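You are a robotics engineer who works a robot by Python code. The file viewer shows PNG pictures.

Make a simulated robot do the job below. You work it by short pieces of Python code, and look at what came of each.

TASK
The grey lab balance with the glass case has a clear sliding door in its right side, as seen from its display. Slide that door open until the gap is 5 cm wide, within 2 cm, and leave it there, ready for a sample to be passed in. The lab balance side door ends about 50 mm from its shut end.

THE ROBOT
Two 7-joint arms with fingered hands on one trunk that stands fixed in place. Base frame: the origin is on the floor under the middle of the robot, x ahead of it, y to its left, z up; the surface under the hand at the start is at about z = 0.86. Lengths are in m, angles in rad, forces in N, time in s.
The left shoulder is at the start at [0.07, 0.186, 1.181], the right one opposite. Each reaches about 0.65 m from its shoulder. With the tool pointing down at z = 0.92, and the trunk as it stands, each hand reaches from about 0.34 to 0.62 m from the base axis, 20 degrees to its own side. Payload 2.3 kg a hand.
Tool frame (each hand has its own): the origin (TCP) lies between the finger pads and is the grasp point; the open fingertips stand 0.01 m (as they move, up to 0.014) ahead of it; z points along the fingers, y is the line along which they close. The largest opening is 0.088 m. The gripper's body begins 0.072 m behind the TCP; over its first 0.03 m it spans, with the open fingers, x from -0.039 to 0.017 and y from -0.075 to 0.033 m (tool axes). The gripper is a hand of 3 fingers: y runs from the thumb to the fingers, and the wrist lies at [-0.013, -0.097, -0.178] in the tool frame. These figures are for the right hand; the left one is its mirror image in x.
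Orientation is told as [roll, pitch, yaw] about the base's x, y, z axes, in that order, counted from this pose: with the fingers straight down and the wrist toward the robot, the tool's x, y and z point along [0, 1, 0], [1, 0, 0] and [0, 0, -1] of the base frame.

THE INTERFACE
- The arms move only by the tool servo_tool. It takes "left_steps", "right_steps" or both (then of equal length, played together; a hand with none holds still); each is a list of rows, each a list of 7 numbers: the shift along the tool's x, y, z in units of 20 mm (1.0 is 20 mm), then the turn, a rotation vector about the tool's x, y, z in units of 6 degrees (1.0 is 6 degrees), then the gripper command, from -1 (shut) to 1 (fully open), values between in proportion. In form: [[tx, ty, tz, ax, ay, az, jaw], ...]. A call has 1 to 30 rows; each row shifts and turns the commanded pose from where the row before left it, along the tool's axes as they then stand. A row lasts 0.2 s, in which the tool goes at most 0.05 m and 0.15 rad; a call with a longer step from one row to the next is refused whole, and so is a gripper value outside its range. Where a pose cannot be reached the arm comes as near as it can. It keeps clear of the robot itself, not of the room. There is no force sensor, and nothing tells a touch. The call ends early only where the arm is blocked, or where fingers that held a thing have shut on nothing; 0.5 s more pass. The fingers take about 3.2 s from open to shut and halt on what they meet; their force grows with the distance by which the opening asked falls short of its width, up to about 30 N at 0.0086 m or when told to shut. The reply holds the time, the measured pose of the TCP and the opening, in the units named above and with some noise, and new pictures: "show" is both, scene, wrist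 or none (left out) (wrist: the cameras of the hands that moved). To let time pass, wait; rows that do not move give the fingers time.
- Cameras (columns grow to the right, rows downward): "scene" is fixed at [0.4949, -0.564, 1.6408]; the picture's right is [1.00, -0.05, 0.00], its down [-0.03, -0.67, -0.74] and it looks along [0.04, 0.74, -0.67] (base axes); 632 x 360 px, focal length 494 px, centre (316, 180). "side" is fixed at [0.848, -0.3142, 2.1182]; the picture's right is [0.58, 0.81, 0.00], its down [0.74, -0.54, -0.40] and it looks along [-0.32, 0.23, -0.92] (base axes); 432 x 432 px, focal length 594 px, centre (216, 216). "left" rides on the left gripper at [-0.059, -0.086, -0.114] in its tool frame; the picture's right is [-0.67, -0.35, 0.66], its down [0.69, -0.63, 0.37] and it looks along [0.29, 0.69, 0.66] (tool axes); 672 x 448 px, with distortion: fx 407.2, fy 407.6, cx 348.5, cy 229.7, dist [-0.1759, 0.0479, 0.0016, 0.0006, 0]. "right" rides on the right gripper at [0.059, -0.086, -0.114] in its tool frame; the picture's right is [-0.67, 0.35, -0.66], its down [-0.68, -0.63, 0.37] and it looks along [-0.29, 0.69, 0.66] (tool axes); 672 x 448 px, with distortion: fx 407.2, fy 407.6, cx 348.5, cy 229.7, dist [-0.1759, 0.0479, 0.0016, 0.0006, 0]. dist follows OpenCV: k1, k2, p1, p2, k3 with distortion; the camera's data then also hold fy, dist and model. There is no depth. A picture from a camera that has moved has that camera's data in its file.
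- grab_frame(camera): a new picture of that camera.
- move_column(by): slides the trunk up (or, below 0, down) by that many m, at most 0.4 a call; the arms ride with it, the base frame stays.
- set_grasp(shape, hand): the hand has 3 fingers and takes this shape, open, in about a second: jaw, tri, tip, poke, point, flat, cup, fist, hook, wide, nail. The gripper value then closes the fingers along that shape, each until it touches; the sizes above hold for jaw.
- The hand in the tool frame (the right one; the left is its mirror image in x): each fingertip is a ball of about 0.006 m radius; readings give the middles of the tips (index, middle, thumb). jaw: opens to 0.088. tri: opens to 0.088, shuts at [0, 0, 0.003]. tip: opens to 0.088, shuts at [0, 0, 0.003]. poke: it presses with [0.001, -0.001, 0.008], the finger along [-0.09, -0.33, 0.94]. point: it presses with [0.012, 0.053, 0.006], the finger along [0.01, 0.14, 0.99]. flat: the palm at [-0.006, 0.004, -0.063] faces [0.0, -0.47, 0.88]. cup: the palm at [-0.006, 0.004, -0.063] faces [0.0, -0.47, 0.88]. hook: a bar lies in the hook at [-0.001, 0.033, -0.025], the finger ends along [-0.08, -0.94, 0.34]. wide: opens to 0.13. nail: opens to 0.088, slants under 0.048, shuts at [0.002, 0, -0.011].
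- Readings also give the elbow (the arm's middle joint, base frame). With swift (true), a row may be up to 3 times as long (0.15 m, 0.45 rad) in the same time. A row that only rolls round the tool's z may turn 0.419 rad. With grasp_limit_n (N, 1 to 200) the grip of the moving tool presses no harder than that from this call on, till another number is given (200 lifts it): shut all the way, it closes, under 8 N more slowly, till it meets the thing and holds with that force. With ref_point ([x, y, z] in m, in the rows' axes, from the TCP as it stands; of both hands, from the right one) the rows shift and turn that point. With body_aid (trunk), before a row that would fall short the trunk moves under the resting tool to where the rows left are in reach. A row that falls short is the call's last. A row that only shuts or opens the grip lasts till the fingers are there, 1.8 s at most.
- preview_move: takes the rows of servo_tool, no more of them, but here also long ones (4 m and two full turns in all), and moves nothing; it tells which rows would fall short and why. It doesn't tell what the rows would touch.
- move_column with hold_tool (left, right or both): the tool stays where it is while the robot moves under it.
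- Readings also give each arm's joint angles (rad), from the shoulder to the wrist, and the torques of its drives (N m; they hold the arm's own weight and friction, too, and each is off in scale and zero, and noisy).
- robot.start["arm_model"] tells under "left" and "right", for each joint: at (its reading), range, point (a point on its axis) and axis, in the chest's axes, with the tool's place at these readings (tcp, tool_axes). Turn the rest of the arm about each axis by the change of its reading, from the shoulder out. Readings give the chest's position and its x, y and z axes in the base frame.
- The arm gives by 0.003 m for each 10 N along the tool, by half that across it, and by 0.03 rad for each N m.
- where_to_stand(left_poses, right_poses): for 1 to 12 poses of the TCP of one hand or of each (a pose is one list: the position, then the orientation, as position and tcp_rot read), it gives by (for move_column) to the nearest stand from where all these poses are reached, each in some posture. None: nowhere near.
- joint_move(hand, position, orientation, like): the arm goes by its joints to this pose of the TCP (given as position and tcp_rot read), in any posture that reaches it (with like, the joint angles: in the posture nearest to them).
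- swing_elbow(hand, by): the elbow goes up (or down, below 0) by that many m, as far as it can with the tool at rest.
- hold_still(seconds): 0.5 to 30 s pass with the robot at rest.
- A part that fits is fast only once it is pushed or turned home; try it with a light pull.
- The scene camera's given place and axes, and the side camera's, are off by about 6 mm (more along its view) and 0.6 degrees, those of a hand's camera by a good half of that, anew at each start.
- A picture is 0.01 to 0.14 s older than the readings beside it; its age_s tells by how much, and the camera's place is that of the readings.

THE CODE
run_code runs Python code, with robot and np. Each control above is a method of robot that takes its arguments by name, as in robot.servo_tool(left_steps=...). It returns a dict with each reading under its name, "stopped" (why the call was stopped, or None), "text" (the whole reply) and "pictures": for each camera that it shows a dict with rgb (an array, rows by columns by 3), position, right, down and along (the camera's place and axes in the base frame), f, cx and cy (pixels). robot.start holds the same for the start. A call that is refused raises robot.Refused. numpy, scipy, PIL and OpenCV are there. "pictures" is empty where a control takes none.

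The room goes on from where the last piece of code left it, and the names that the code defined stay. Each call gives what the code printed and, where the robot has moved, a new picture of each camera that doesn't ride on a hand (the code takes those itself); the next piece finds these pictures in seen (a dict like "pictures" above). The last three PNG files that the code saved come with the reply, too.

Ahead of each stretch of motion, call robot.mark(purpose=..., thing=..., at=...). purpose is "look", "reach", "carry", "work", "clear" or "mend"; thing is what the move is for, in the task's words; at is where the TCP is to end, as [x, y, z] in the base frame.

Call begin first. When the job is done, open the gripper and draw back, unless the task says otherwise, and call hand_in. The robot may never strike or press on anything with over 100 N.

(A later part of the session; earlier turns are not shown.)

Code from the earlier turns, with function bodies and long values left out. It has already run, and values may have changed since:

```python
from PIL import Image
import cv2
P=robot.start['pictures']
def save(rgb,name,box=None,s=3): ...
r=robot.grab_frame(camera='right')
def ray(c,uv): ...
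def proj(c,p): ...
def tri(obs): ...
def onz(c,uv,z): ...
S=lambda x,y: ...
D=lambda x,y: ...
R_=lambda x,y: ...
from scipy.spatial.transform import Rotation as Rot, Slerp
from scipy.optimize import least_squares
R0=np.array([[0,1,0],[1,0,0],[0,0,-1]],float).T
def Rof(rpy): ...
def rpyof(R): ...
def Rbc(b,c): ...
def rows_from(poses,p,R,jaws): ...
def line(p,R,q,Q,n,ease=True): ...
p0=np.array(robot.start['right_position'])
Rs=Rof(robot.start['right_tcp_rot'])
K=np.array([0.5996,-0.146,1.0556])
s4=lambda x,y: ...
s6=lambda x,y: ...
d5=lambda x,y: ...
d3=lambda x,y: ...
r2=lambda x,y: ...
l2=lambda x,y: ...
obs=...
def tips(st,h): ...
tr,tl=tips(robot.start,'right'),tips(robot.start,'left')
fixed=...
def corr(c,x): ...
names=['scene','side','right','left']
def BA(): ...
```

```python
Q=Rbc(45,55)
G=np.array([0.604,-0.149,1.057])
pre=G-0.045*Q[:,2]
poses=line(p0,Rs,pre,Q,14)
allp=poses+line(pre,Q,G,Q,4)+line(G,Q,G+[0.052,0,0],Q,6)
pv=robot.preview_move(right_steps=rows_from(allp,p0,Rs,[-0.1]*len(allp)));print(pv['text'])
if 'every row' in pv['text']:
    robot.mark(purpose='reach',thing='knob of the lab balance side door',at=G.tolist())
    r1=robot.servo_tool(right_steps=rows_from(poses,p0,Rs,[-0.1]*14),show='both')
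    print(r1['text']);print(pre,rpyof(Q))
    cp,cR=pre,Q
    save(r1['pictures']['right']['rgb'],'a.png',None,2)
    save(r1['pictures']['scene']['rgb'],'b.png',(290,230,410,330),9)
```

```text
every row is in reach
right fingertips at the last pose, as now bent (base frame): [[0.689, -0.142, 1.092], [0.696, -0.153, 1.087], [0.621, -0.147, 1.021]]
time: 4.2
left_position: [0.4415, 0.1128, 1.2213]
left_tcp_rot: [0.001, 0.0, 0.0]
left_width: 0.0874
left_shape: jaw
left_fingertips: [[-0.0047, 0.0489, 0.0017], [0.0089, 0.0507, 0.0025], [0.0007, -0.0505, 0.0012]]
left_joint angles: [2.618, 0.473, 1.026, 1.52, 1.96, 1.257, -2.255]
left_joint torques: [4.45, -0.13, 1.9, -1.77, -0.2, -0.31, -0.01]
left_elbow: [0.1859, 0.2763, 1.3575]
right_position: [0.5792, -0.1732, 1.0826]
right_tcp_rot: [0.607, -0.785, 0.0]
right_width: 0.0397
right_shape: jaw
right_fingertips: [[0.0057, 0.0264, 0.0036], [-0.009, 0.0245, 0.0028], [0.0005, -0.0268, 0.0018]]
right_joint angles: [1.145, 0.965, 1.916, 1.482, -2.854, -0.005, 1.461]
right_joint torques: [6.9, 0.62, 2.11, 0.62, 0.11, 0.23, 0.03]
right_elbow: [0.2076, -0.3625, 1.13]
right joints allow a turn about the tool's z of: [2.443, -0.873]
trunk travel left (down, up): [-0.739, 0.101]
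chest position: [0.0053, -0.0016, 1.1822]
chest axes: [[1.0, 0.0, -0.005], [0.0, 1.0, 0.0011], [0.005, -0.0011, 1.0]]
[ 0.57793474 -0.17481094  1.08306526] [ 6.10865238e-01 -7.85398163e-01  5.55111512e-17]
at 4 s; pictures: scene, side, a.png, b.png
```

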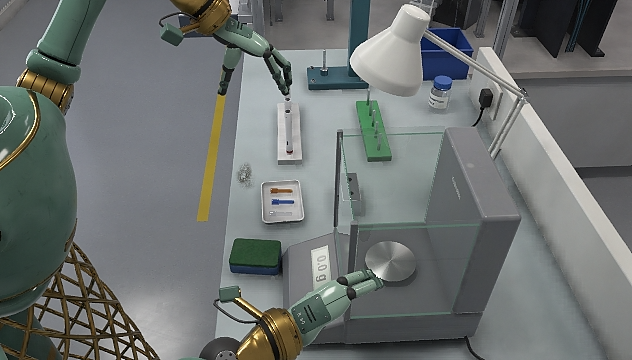

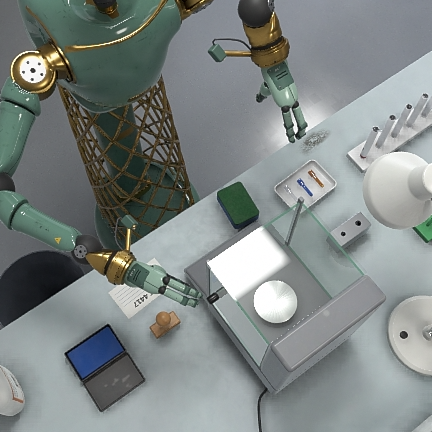

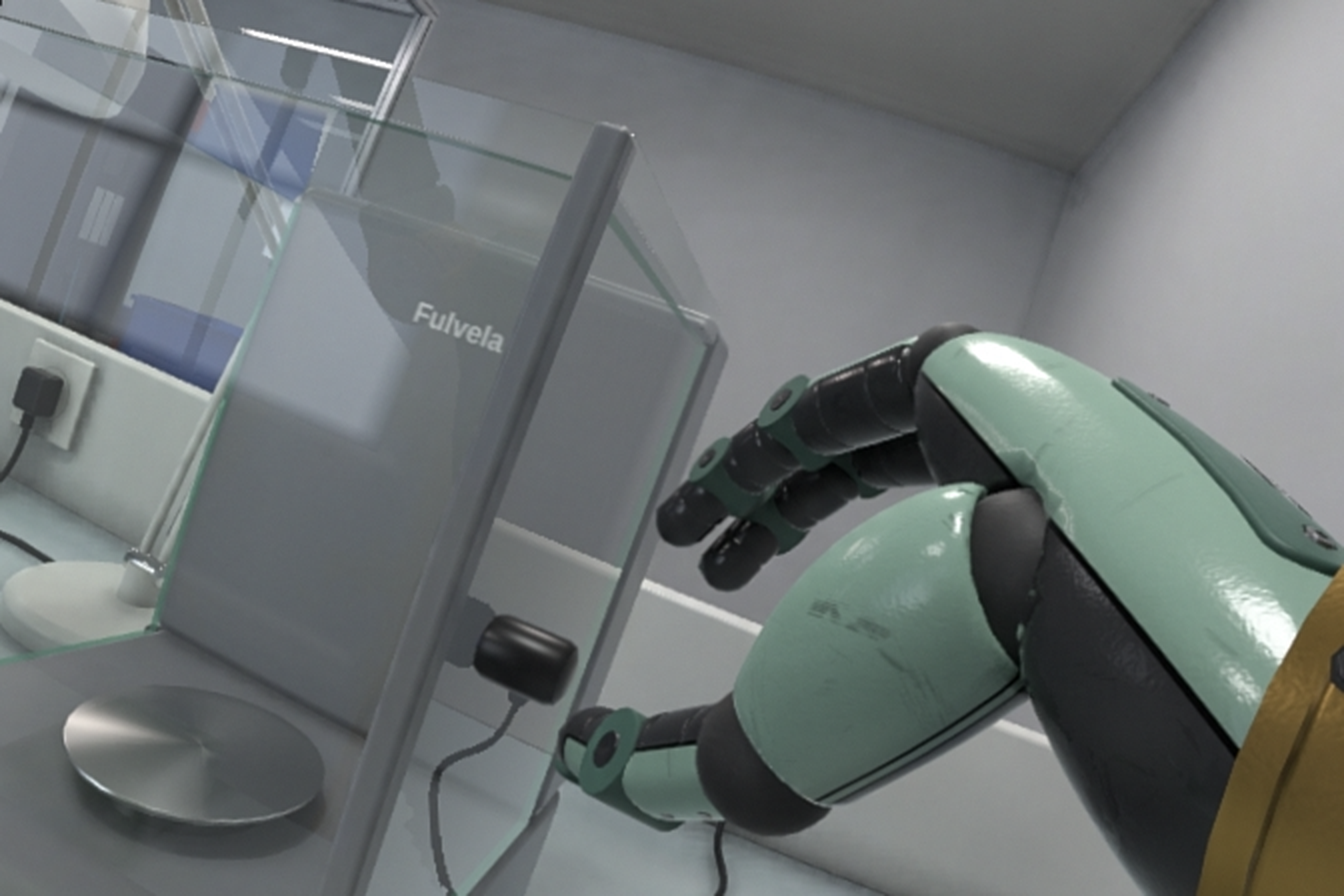

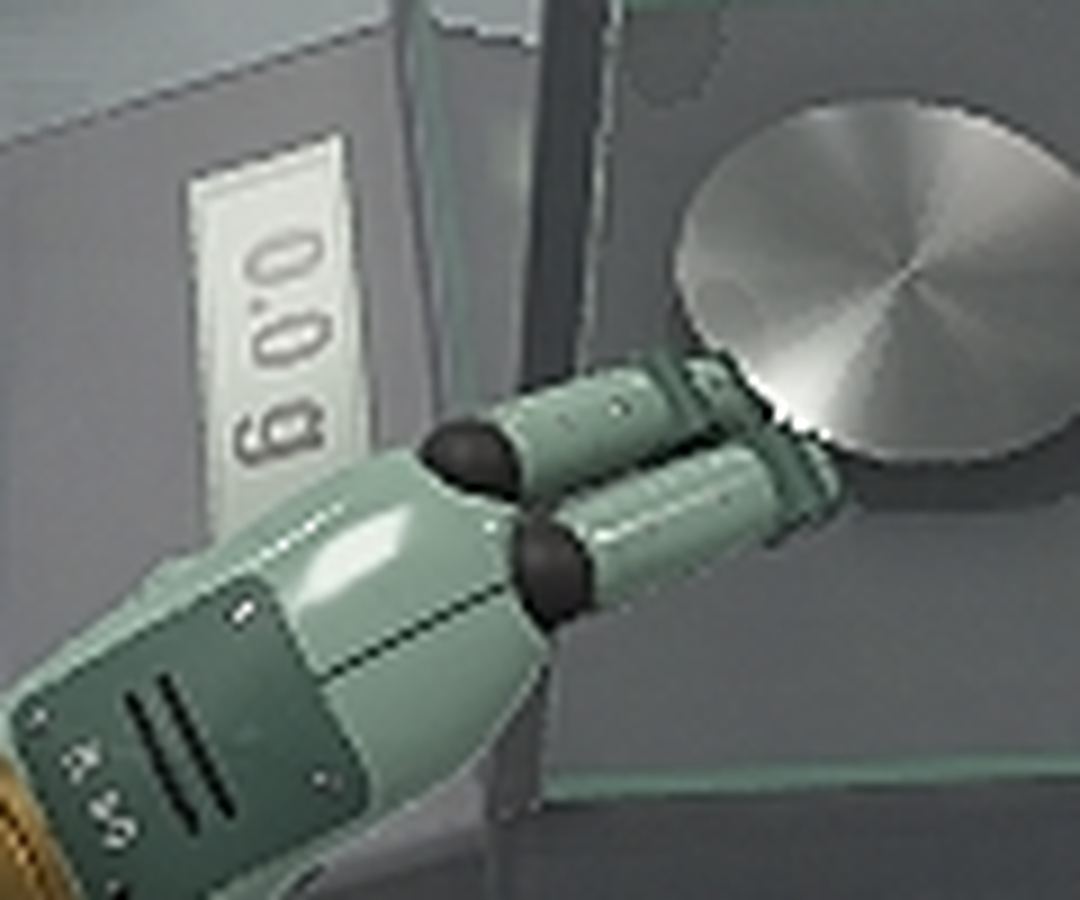

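```python
g=robot.grab_frame(camera='right');C1=g['pictures']['right']
q2=lambda x,y:('right',C1,(x/2,y/2))
obs['knob'].append(q2(526,659))
obs['pan'].append(q2(202,750))
obs['pRt'].append(q2(616,130))
obs['rRf'].append(q2(718,325))
obs['rLf'].append(q2(308,190))
t1=tips(r1,'right')
fixed+= [(t1[0],q2(683,520)),(t1[1],q2(726,564))]
X,pts=BA()
c=corr(C1,X['right'])
def onx(c,uv,x):
    o,d=ray(c,uv);return (o+d*(x-o[0])/d[0]).round(4)
kx=pts['knob'][0]
for nm,uv in dict(inner=(483,643),outer=(570,676),top=(538,627),bot=(514,690)).items():
    print(nm,onx(c,np.array(uv)/2,kx))
save(C1['rgb'],'a.png',(200,280,340,400),8)
sd=robot.grab_frame(camera='side')['pictures']['side']
im=cv2.resize(sd['rgb'][260:330,160:240],None,fx=12,fy=12,interpolation=cv2.INTER_CUBIC)
for p in list(t1)+[pts['knob']]:
    u=(proj(corr(sd,X['side']),p)-[160,260])*12
    cv2.circle(im,tuple(int(a) for a in u),45,(255,0,0),1)
Image.fromarray(im).save('b.png')
AM=robot.start['arm_model']['right']
def fk(q,st):
    Rm=np.eye(3);t=np.zeros(3);el=None
    for i in range(7):
        a=np.array(AM['axis'][i]);a/=np.linalg.norm(a);p=np.array(AM['point'][i])
        if i==3: el=Rm@p+t
        Ri=Rot.from_rotvec(a*(q[i]-AM['at'][i])).as_matrix()
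        t=t+Rm@(p-Ri@p);Rm=Rm@Ri
    Cx=np.array(st['chest axes']).T;cp_=np.array(st['chest position'])
    return Cx@(Rm@np.array(AM['tcp'])+t)+cp_,Cx@Rm@np.array(AM['tool_axes']).T,Cx@el+cp_
q=np.array(r1['right_joint angles']);print(fk(q,r1)[0],rpyof(fk(q,r1)[1]))
lo,hi=np.array(AM['range']).T
for p,Rr in line(cp,Q,G,Q,4)+line(G,Q,G+[0.052,0,0],Q,6):
    def f(x):
        a,b,_=fk(x,r1);return np.concatenate([(a-p)*100,Rot.from_matrix(b@Rr.T).as_rotvec()*20,(x-q)*0.1])
    q=least_squares(f,q,bounds=(lo,hi)).x;print(q.round(2),fk(q,r1)[2].round(3))
```

```text
scene [ 0.0035  0.0031 -0.0023  0.0041  0.0114  0.0119]
side [-0.0002 -0.0003 -0.0003 -0.0009  0.002   0.0044]
right [-0.0001 -0.0038 -0.      0.0001  0.0068 -0.0002]
left [ 0.0043 -0.0006 -0.0087  0.0023  0.0044  0.007 ]
knob [ 0.6061 -0.1442  1.0572] [np.float64(1.0), np.float64(0.5), np.float64(0.6), np.float64(1.1), np.float64(0.3)]
pRt [ 0.5746 -0.131   1.1683] [np.float64(0.3), np.float64(0.3), np.float64(0.2), np.float64(0.2)]
pLt [0.5762 0.068  1.1698] [np.float64(0.2), np.float64(0.1), np.float64(0.1)]
pLb [0.5751 0.0679 0.9421] [np.float64(0.3), np.float64(0.8), np.float64(1.4), np.float64(2.8)]
pRb [ 0.5744 -0.1343  0.9444] [np.float64(0.7), np.float64(1.3), np.float64(0.5)]
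pan [ 0.6615 -0.0332  0.9608] [np.float64(0.4), np.float64(0.6), np.float64(2.1), np.float64(0.9), np.float64(0.3)]
T [ 0.5415 -0.0924  0.9247] [np.float64(0.2), np.float64(0.3), np.float64(0.2)]
dispTL [0.558 0.036 0.929] [np.float64(0.3), np.float64(0.2), np.float64(0.1)]
dispTR [ 0.5574 -0.0621  0.9287] [np.float64(0.3), np.float64(0.2), np.float64(0.1)]
dispBL [0.5266 0.0361 0.9153] [np.float64(0.7), np.float64(0.6), np.float64(0.3)]
dispBR [ 0.5267 -0.0616  0.9146] [np.float64(0.3), np.float64(0.2), np.float64(0.3)]
hole1 [0.6228 0.1948 0.9098] [np.float64(0.4), np.float64(0.4), np.float64(0.2)]
hole2 [0.6228 0.2384 0.9102] [np.float64(0.6), np.float64(0.5), np.float64(0.3)]
lampsw [0.8631 0.1575 0.888 ] [np.float64(0.1), np.float64(0.1)]
stamp [ 0.5492 -0.2306  0.9249] [np.float64(0.5), np.float64(0.2)]
c1 [ 0.4841 -0.1607  0.8653] [np.float64(0.1), np.float64(0.1)]
c2 [ 0.4092 -0.1658  0.8647] [np.float64(0.4), np.float64(0.2)]
c3 [ 0.4189 -0.2914  0.8645] [np.float64(0.1), np.float64(0.0)]
c4 [ 0.4913 -0.2868  0.8663] [np.float64(0.3), np.float64(0.1)]
rRb [ 0.7967 -0.1318  1.1652] [np.float64(0.3), np.float64(0.5)]
rRf [ 0.7458 -0.1333  1.1665] [np.float64(0.9), np.float64(0.9), np.float64(0.9)]
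rLf [0.7486 0.0696 1.1651] [np.float64(0.2), np.float64(0.2), np.float64(0.1)]
rLb [0.7977 0.0696 1.1649] [np.float64(0.1), np.float64(0.1)]
right [3.8 0.6]
right [ 1.9 -2. ]
left [-0.   0.8]
left [ 0.6 -1.9]
scene [-0.6 -0.4]
scene [-1.3  0.3]
right [-2.3 -1.7]
right [-1.   1.5]
inner [ 0.6061 -0.1332  1.0566]
outer [ 0.6061 -0.1552  1.0579]
top [ 0.6061 -0.1442  1.0654]
bot [ 0.6061 -0.1441  1.0494]
[ 0.57283601 -0.17244366  1.0860626 ] [ 0.60643116 -0.78874346  0.00209045]
[ 1.15  0.91  1.9   1.4  -2.86  0.03  1.46] [ 0.217 -0.354  1.124]
[ 1.13  0.85  1.92  1.34 -2.86  0.04  1.43] [ 0.225 -0.344  1.118]
[ 1.12  0.8   1.93  1.27 -2.86  0.05  1.4 ] [ 0.232 -0.335  1.113]
[ 1.12  0.76  1.93  1.23 -2.86  0.07  1.39] [ 0.237 -0.328  1.109]
[ 1.14  0.73  1.9   1.17 -2.86  0.09  1.4 ] [ 0.242 -0.323  1.112]
[ 1.18  0.69  1.86  1.08 -2.86  0.13  1.42] [ 0.249 -0.315  1.116]
[ 1.23  0.64  1.81  0.97 -2.86  0.19  1.45] [ 0.258 -0.304  1.12 ]
[ 1.27  0.57  1.76  0.83 -2.86  0.26  1.48] [ 0.267 -0.291  1.124]
[ 1.3   0.5   1.71  0.68 -2.86  0.33  1.52] [ 0.275 -0.276  1.128]
[ 1.32  0.43  1.67  0.55 -2.86  0.39  1.55] [ 0.282 -0.262  1.13 ]
at 4 s; pictures: a.png, b.png
```

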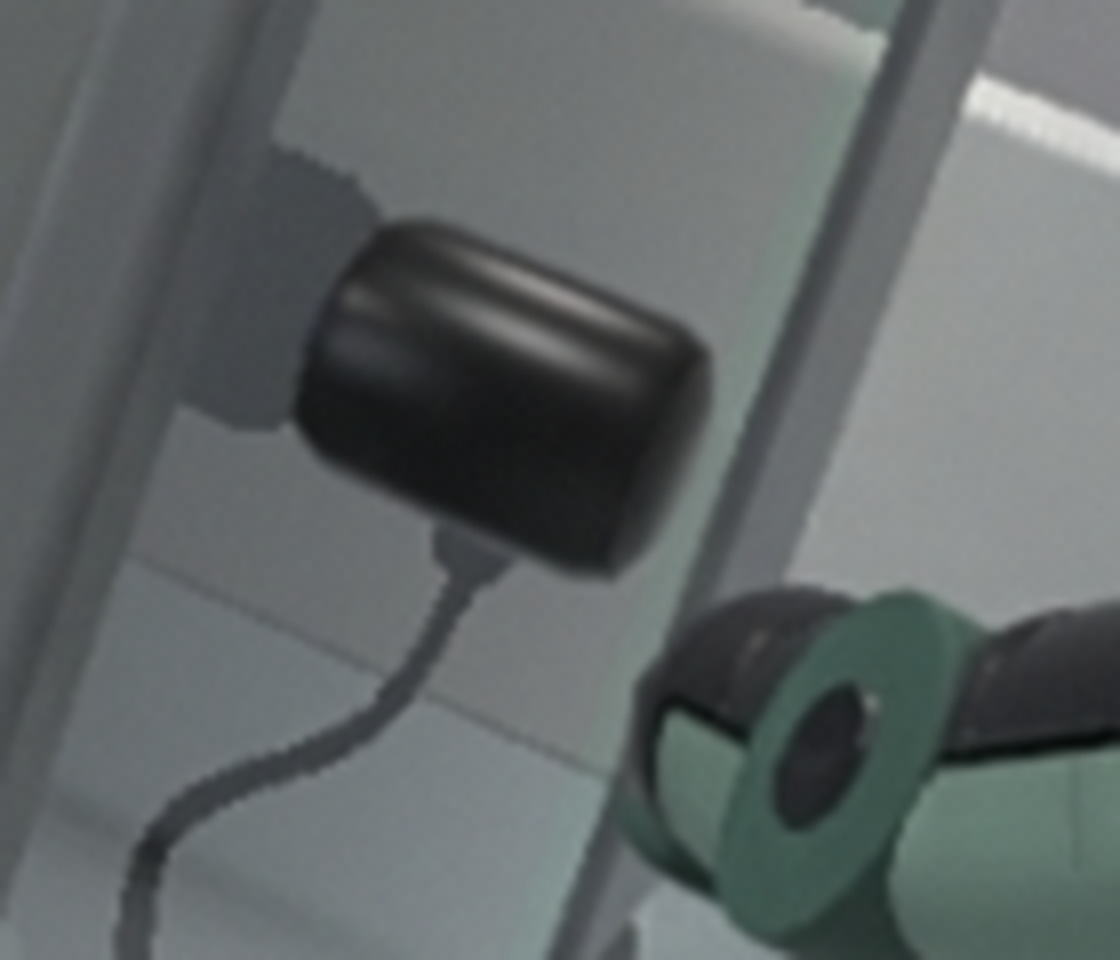

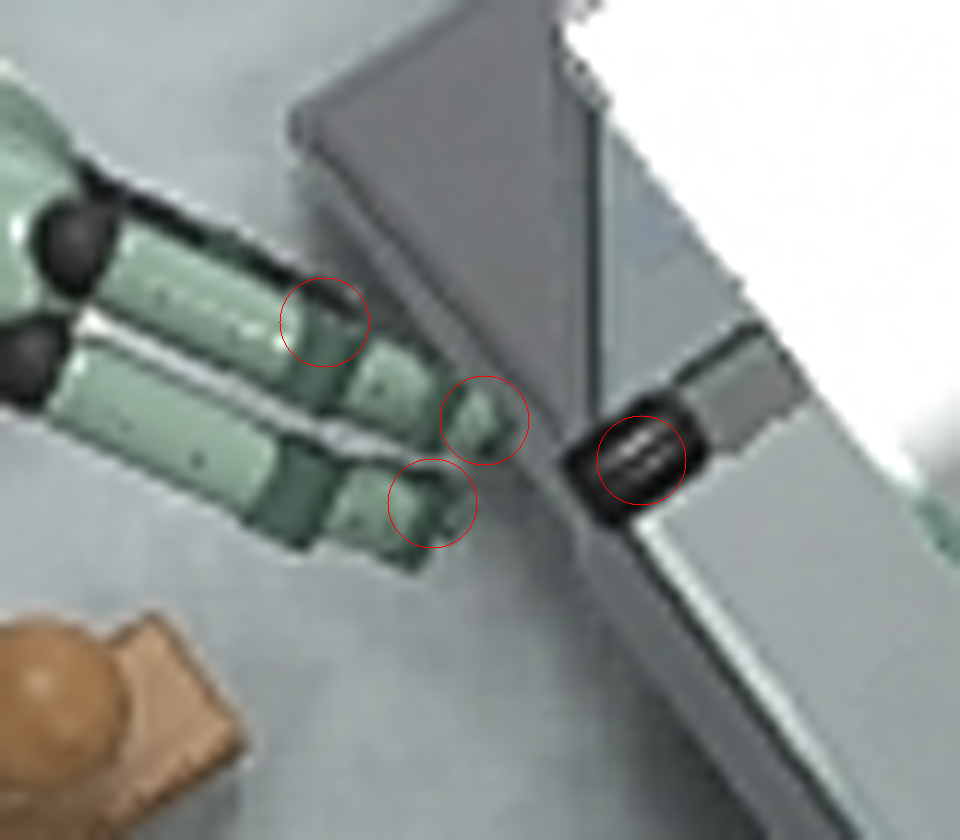

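```python
G=np.array([0.6045,-0.1497,1.058])
poses=line(cp,Q,G,Q,5)
robot.mark(purpose='reach',thing='knob of the lab balance side door',at=G.tolist())
r2_=robot.servo_tool(right_steps=rows_from(poses,cp,Q,[-0.1]*5),show='both')
cp=G.copy()
print(r2_['text']);print(tips(r2_,'right'))
C2=robot.grab_frame(camera='right')['pictures']['right']
save(C2['rgb'],'a.png',(200,170,460,430),4)
save(r2_['pictures']['scene']['rgb'],'b.png',(320,230,420,320),9)
sd=robot.grab_frame(camera='side')['pictures']['side']
save(sd['rgb'],'c.png',(170,265,250,335),12)
print((proj(corr(C2,X['right']),pts['knob'])-[200,170])*4)
```

```text
time: 5.7
left_position: [0.4416, 0.113, 1.2214]
left_tcp_rot: [0.001, 0.0, 0.0]
left_width: 0.0874
left_shape: jaw
left_fingertips: [[-0.0047, 0.0489, 0.0017], [0.0089, 0.0507, 0.0025], [0.0007, -0.0505, 0.0012]]
left_joint angles: [2.62, 0.473, 1.026, 1.522, 1.96, 1.257, -2.253]
left_joint torques: [4.39, -0.11, 2.05, -1.86, -0.2, -0.33, -0.01]
left_elbow: [0.1851, 0.2705, 1.3609]
right_position: [0.6029, -0.1479, 1.0568]
right_tcp_rot: [0.607, -0.785, 0.002]
right_width: 0.0397
right_shape: jaw
right_fingertips: [[0.0057, 0.0264, 0.0036], [-0.009, 0.0245, 0.0028], [0.0005, -0.0268, 0.0018]]
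right_joint angles: [1.094, 0.775, 1.963, 1.283, -2.88, 0.031, 1.388]
right_joint torques: [7.14, 1.27, 2.05, 1.2, 0.07, 0.18, 0.06]
right_elbow: [0.2345, -0.3344, 1.1088]
right joints allow a turn about the tool's z of: [2.269, -0.698]
trunk travel left (down, up): [-0.739, 0.101]
chest position: [0.0057, -0.0013, 1.1822]
chest axes: [[1.0, 0.0, -0.0053], [0.0, 1.0, 0.0008], [0.0053, -0.0008, 1.0]]
[[ 0.62135345 -0.14112785  1.07566845]
 [ 0.62549672 -0.15364995  1.06885887]
 [ 0.58478258 -0.14649882  1.03701299]]
[498.79097058 552.02194305]
at 6 s; pictures: scene, side, a.png, b.png, c.png
```

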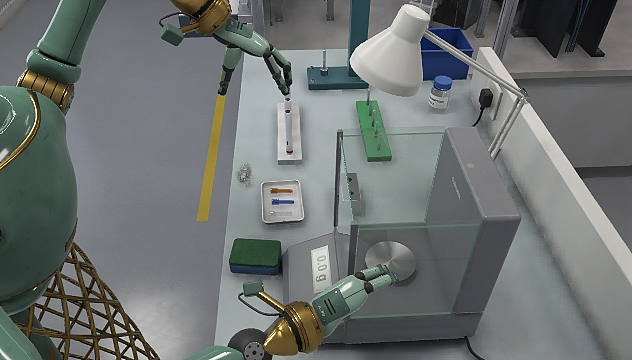

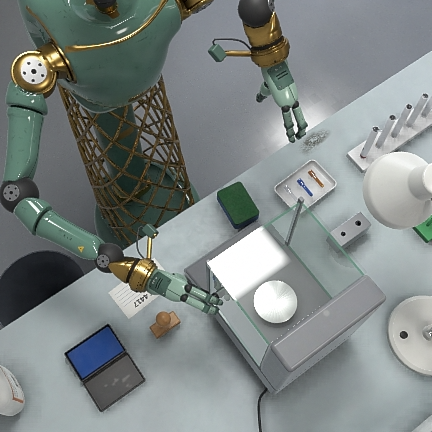

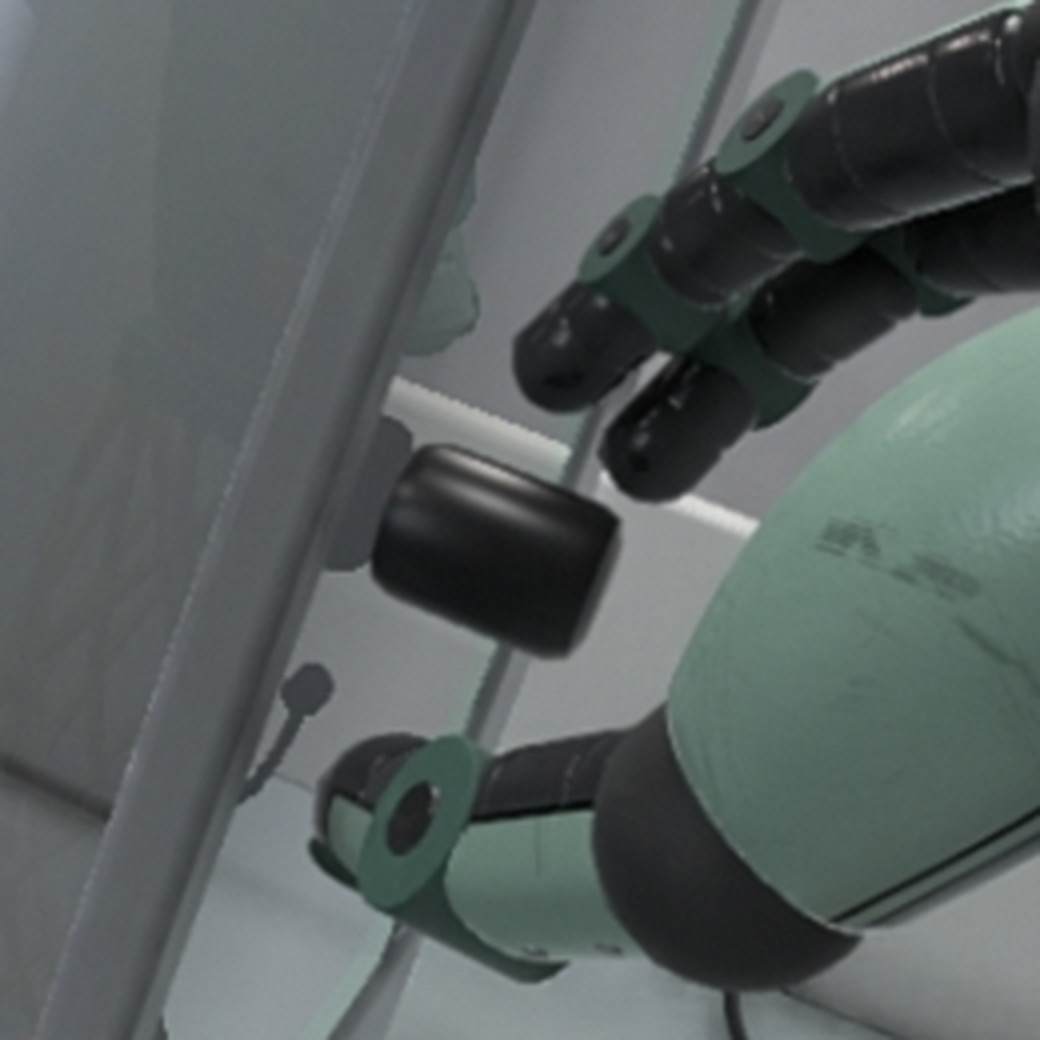

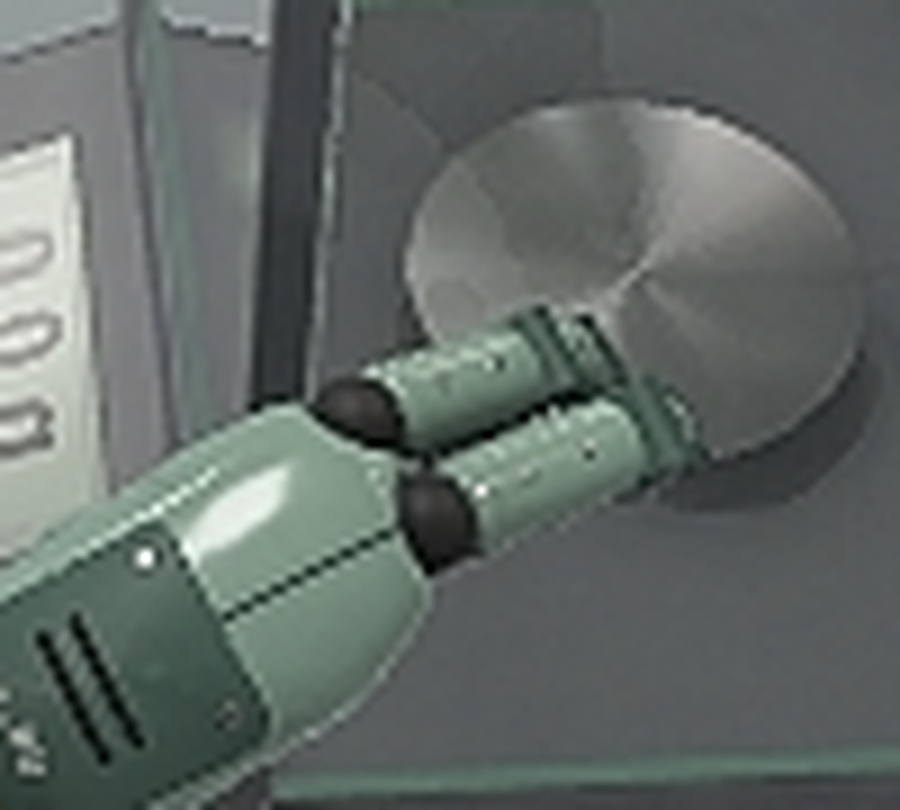

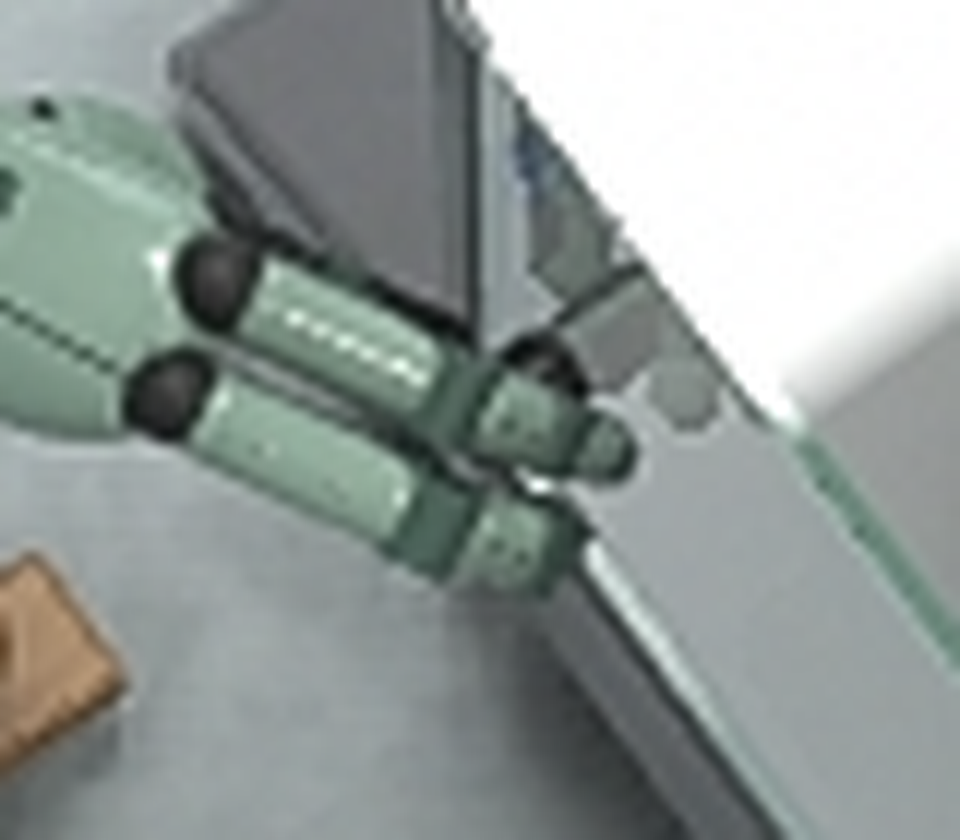

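```python
r3=robot.servo_tool(right_steps=[[0,0,0,0,0,0,-1]],grasp_limit_n=8,show='wrist')
print(r3['text']);print(tips(r3,'right'))
C3=robot.grab_frame(camera='right')['pictures']['right']
save(C3['rgb'],'a.png',(200,170,460,430),4)
E=G+[0.051,0,0]
slide=rows_from(line(cp,Q,E,Q,10),cp,Q,[-1]*10)
print(robot.preview_move(right_steps=slide)['text'])
```

```text
time: 8.7
left_position: [0.4423, 0.1156, 1.221]
left_tcp_rot: [-0.001, 0.0, 0.0]
left_width: 0.0874
left_shape: jaw
left_fingertips: [[-0.0047, 0.0489, 0.0017], [0.0089, 0.0507, 0.0025], [0.0007, -0.0505, 0.0012]]
left_joint angles: [2.623, 0.476, 1.026, 1.527, 1.96, 1.258, -2.251]
left_joint torques: [4.69, 0.02, 2.08, -1.4, -0.22, -0.27, 0.04]
left_elbow: [0.1851, 0.2705, 1.3609]
right_position: [0.6046, -0.1481, 1.0561]
right_tcp_rot: [0.607, -0.785, 0.002]
right_width: 0.0122
right_shape: jaw
right_fingertips: [[0.0048, 0.0131, 0.0025], [-0.0099, 0.0096, 0.0024], [0.0003, -0.0112, 0.002]]
right_joint angles: [1.089, 0.784, 1.97, 1.297, -2.878, 0.024, 1.386]
right_joint torques: [6.83, 1.47, 2.42, 1.64, 0.08, 0.29, 0.06]
right_elbow: [0.2322, -0.3332, 1.1071]
right joints allow a turn about the tool's z of: [2.269, -0.698]
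trunk travel left (down, up): [-0.739, 0.101]
chest position: [0.0082, -0.0007, 1.1814]
chest axes: [[1.0, 0.0003, -0.0073], [-0.0003, 1.0, 0.0002], [0.0073, -0.0002, 1.0]]
[[ 0.61337218 -0.14271389  1.06584365]
 [ 0.61678923 -0.15483815  1.05749643]
 [ 0.59771466 -0.14672655  1.04714256]]
every row is in reach
right fingertips at the last pose, as now bent (base frame): [[0.664, -0.142, 1.067], [0.667, -0.155, 1.058], [0.648, -0.147, 1.049]]
at 9 s; pictures: scene, side, a.png
```

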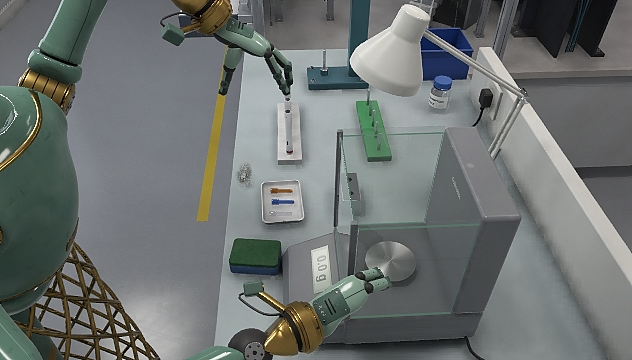

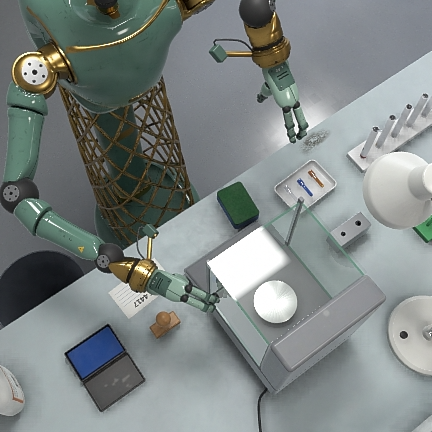

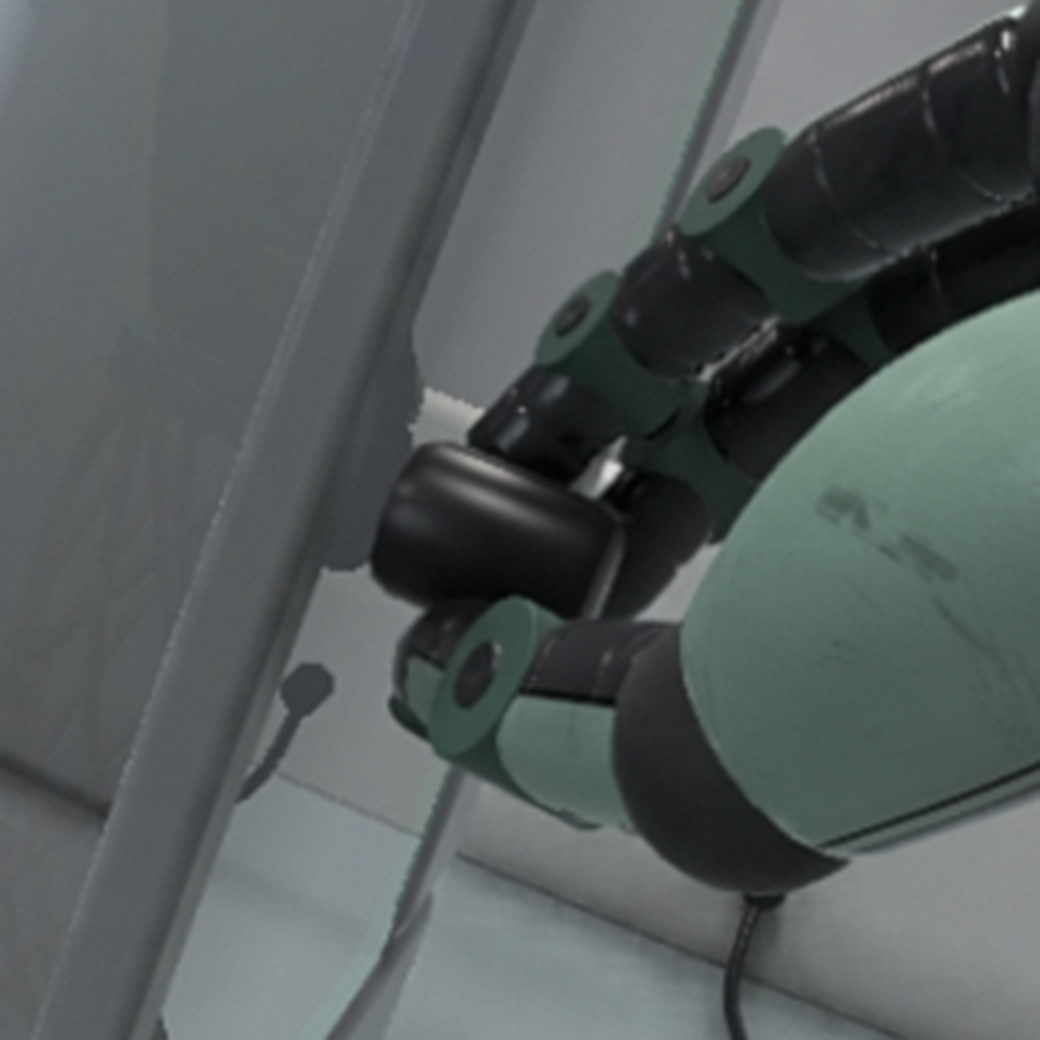

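```python
robot.mark(purpose='work',thing='lab balance side door',at=E.tolist())
r4=robot.servo_tool(right_steps=slide,show='both')
cp=E.copy()
print(r4['text']);print(tips(r4,'right'))
C4=robot.grab_frame(camera='right')['pictures']['right']
save(C4['rgb'],'a.png',None,2)
save(r4['pictures']['scene']['rgb'],'b.png',(260,100,540,360),4)
L4=robot.grab_frame(camera='left')['pictures']['left']
save(L4['rgb'],'c.png',(460,0,672,180),5)
```

```text
time: 11.1
left_position: [0.4424, 0.116, 1.2209]
left_tcp_rot: [0.001, 0.003, -0.001]
left_width: 0.0874
left_shape: jaw
left_fingertips: [[-0.0047, 0.0489, 0.0017], [0.0089, 0.0507, 0.0025], [0.0007, -0.0505, 0.0012]]
left_joint angles: [2.623, 0.475, 1.026, 1.525, 1.96, 1.258, -2.253]
left_joint torques: [4.65, 0.12, 2.03, -1.56, -0.23, -0.3, 0.06]
left_elbow: [0.1851, 0.2705, 1.3609]
right_position: [0.6577, -0.1486, 1.0576]
right_tcp_rot: [0.607, -0.786, 0.004]
right_width: 0.0116
right_shape: jaw
right_fingertips: [[0.0057, 0.0123, 0.0033], [-0.0099, 0.0096, 0.0024], [0.0007, -0.0117, 0.001]]
right_joint angles: [1.386, 0.506, 1.48, 0.693, -2.498, 0.351, 1.335]
right_joint torques: [10.33, 1.44, 2.44, -0.72, 0.38, 0.29, 0.05]
right_elbow: [0.2749, -0.2777, 1.1378]
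right joints allow a turn about the tool's z of: [1.745, 0.0]
trunk travel left (down, up): [-0.739, 0.101]
chest position: [0.0081, -0.0002, 1.1812]
chest axes: [[1.0, 0.0001, -0.0073], [-0.0001, 1.0, -0.0002], [0.0073, 0.0002, 1.0]]
[[ 0.66598321 -0.14200271  1.06668483]
 [ 0.66990128 -0.15531377  1.05900861]
 [ 0.64972595 -0.14748653  1.0490236 ]]
at 11 s; pictures: scene, side, a.png, b.png, c.png
```

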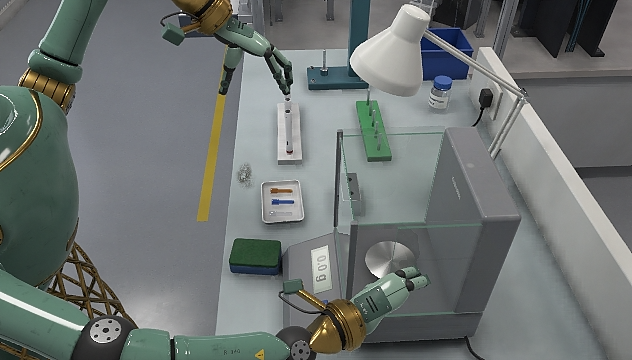

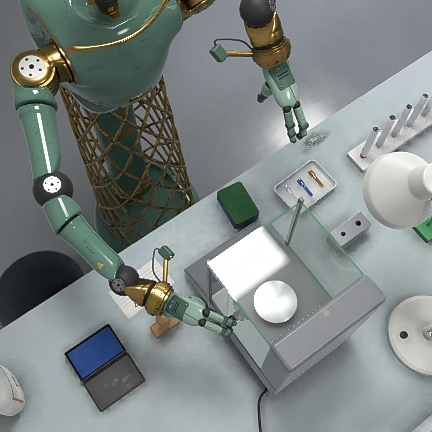

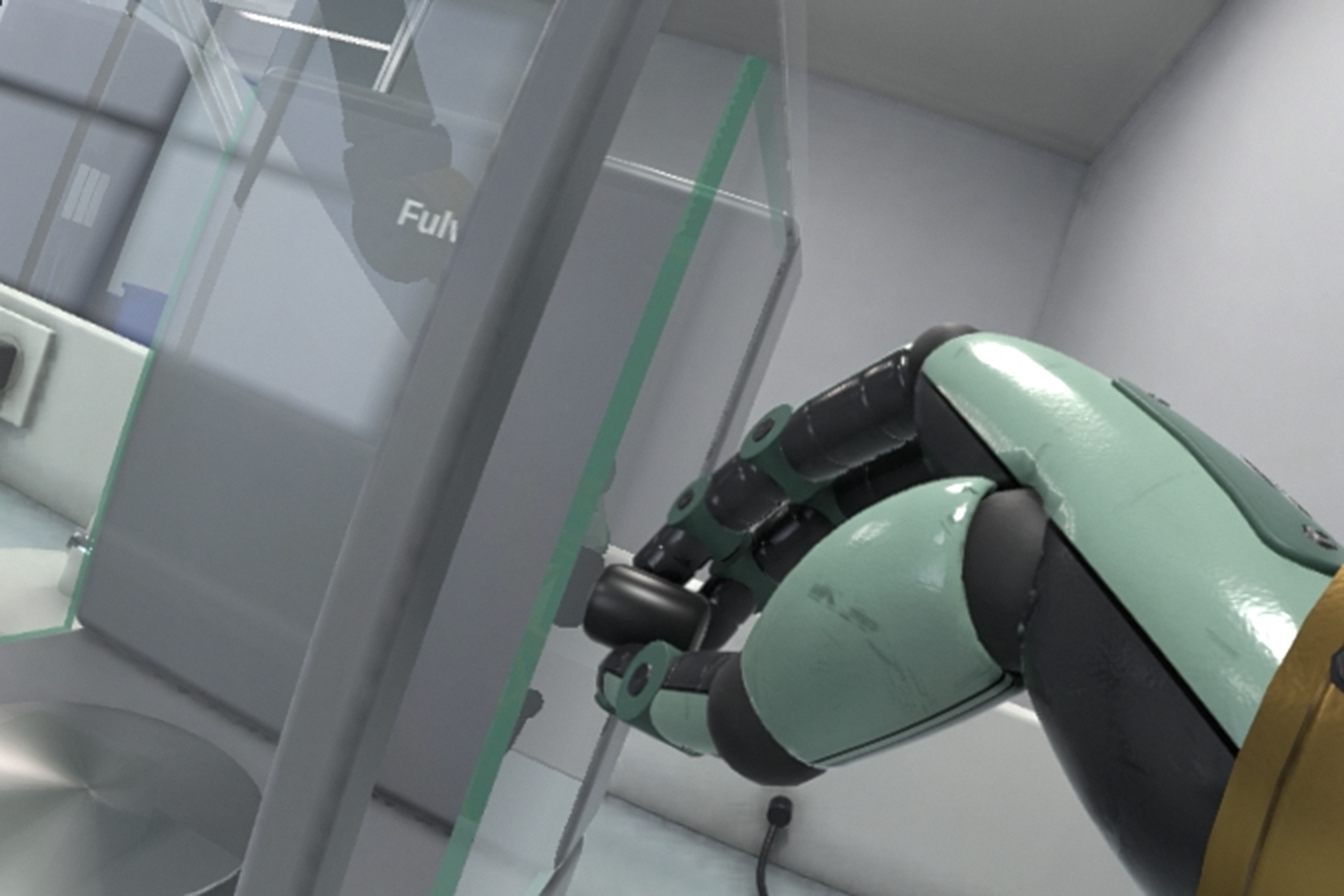

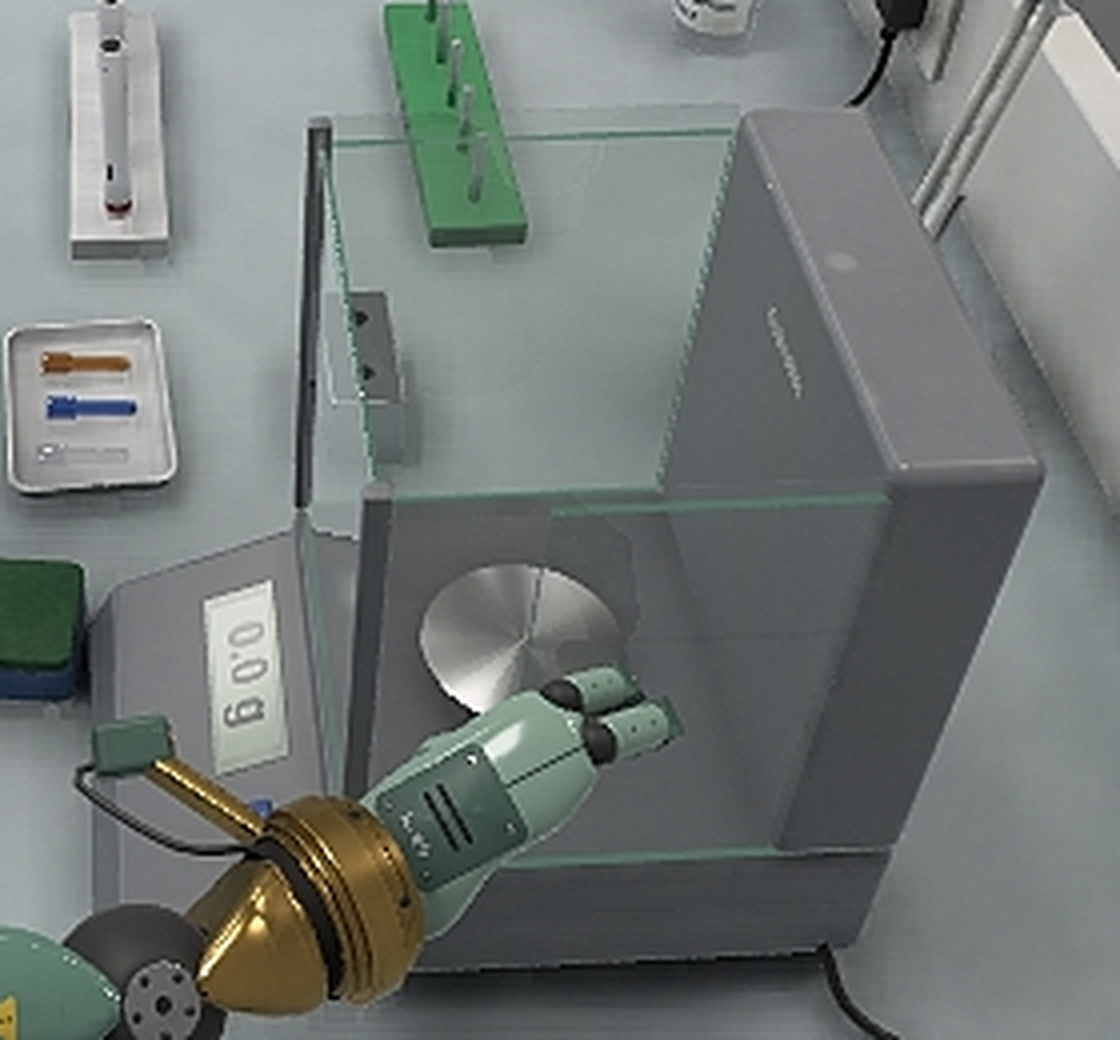

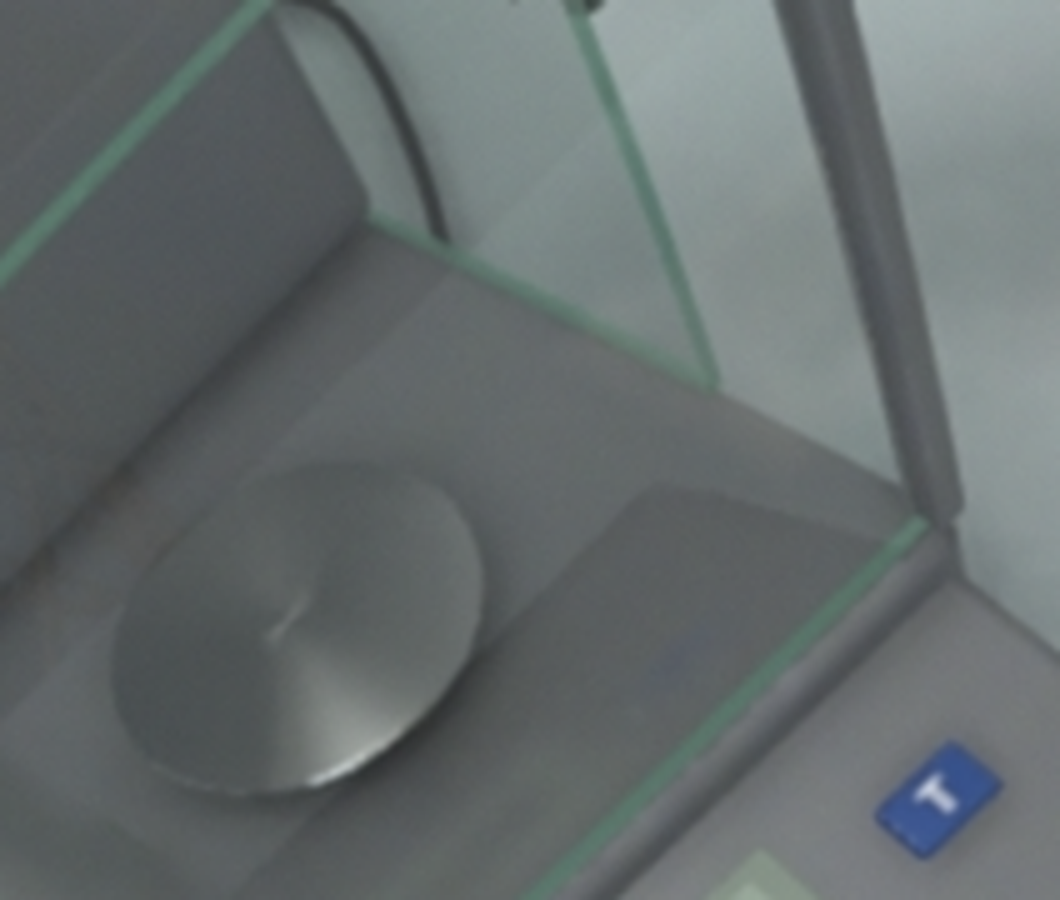

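```python
def ony(c,uv,y):
    o,d=ray(c,uv);return (o+d*(y-o[1])/d[1])
cs=corr(P['scene'],X['scene'])
a=ony(cs,(260+391/4,100+519/4),-0.131);b=ony(cs,(260+552/4,100+513/4),-0.131)
gap=b[0]-a[0];print('gap',gap)
F=cp-0.14*Q[:,2]+np.array([0,-0.02,-0.02])
rows=[[0,0,0,0,0,0,-0.1]]+rows_from(line(cp,Q,F,Q,10),cp,Q,[-0.1,0.05,0.2,0.35,0.5,0.65,0.8,0.95,1,1])
pv=robot.preview_move(right_steps=rows);print(pv['text'])
if abs(gap-0.05)<0.008 and 'every row' in pv['text']:
    robot.mark(purpose='clear',thing='lab balance side door',at=F.tolist())
    r5=robot.servo_tool(right_steps=rows,show='both');cp=F
    print(r5['text'])
    save(r5['pictures']['scene']['rgb'],'a.png',(260,100,540,360),4)
    save(r5['pictures']['right']['rgb'],'b.png',None,2)
```

```text
gap 0.053811204148390024
every row is in reach
right fingertips at the last pose, as now bent (base frame): [[0.582, -0.243, 1.128], [0.586, -0.255, 1.119], [0.566, -0.247, 1.109]]
time: 15.3
left_position: [0.4409, 0.115, 1.2227]
left_tcp_rot: [0.003, 0.002, -0.001]
left_width: 0.0874
left_shape: jaw
left_fingertips: [[-0.0047, 0.0489, 0.0017], [0.0089, 0.0507, 0.0025], [0.0007, -0.0505, 0.0012]]
left_joint angles: [2.618, 0.475, 1.025, 1.52, 1.96, 1.257, -2.257]
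left_joint torques: [4.53, -0.35, 1.85, -1.71, -0.19, -0.33, 0.01]
left_elbow: [0.1852, 0.2753, 1.3594]
right_position: [0.5724, -0.2487, 1.1201]
right_tcp_rot: [0.611, -0.786, 0.0]
right_width: 0.0822
right_shape: jaw
right_fingertips: [[0.0052, 0.0455, 0.0036], [-0.0083, 0.05, 0.0034], [0.0, -0.0499, 0.0014]]
right_joint angles: [1.735, 1.098, 1.192, 1.335, -2.449, 0.316, 1.388]
right_joint torques: [6.6, -1.02, 2.18, -0.46, 0.17, 0.18, 0.05]
right_elbow: [0.1918, -0.3798, 1.1907]
right joints allow a turn about the tool's z of: [2.269, -0.524]
trunk travel left (down, up): [-0.739, 0.101]
chest position: [0.0047, -0.0024, 1.1813]
chest axes: [[1.0, 0.0, -0.0049], [0.0, 1.0, 0.0016], [0.0049, -0.0016, 1.0]]
at 16 s; pictures: scene, side, a.png, b.png
```

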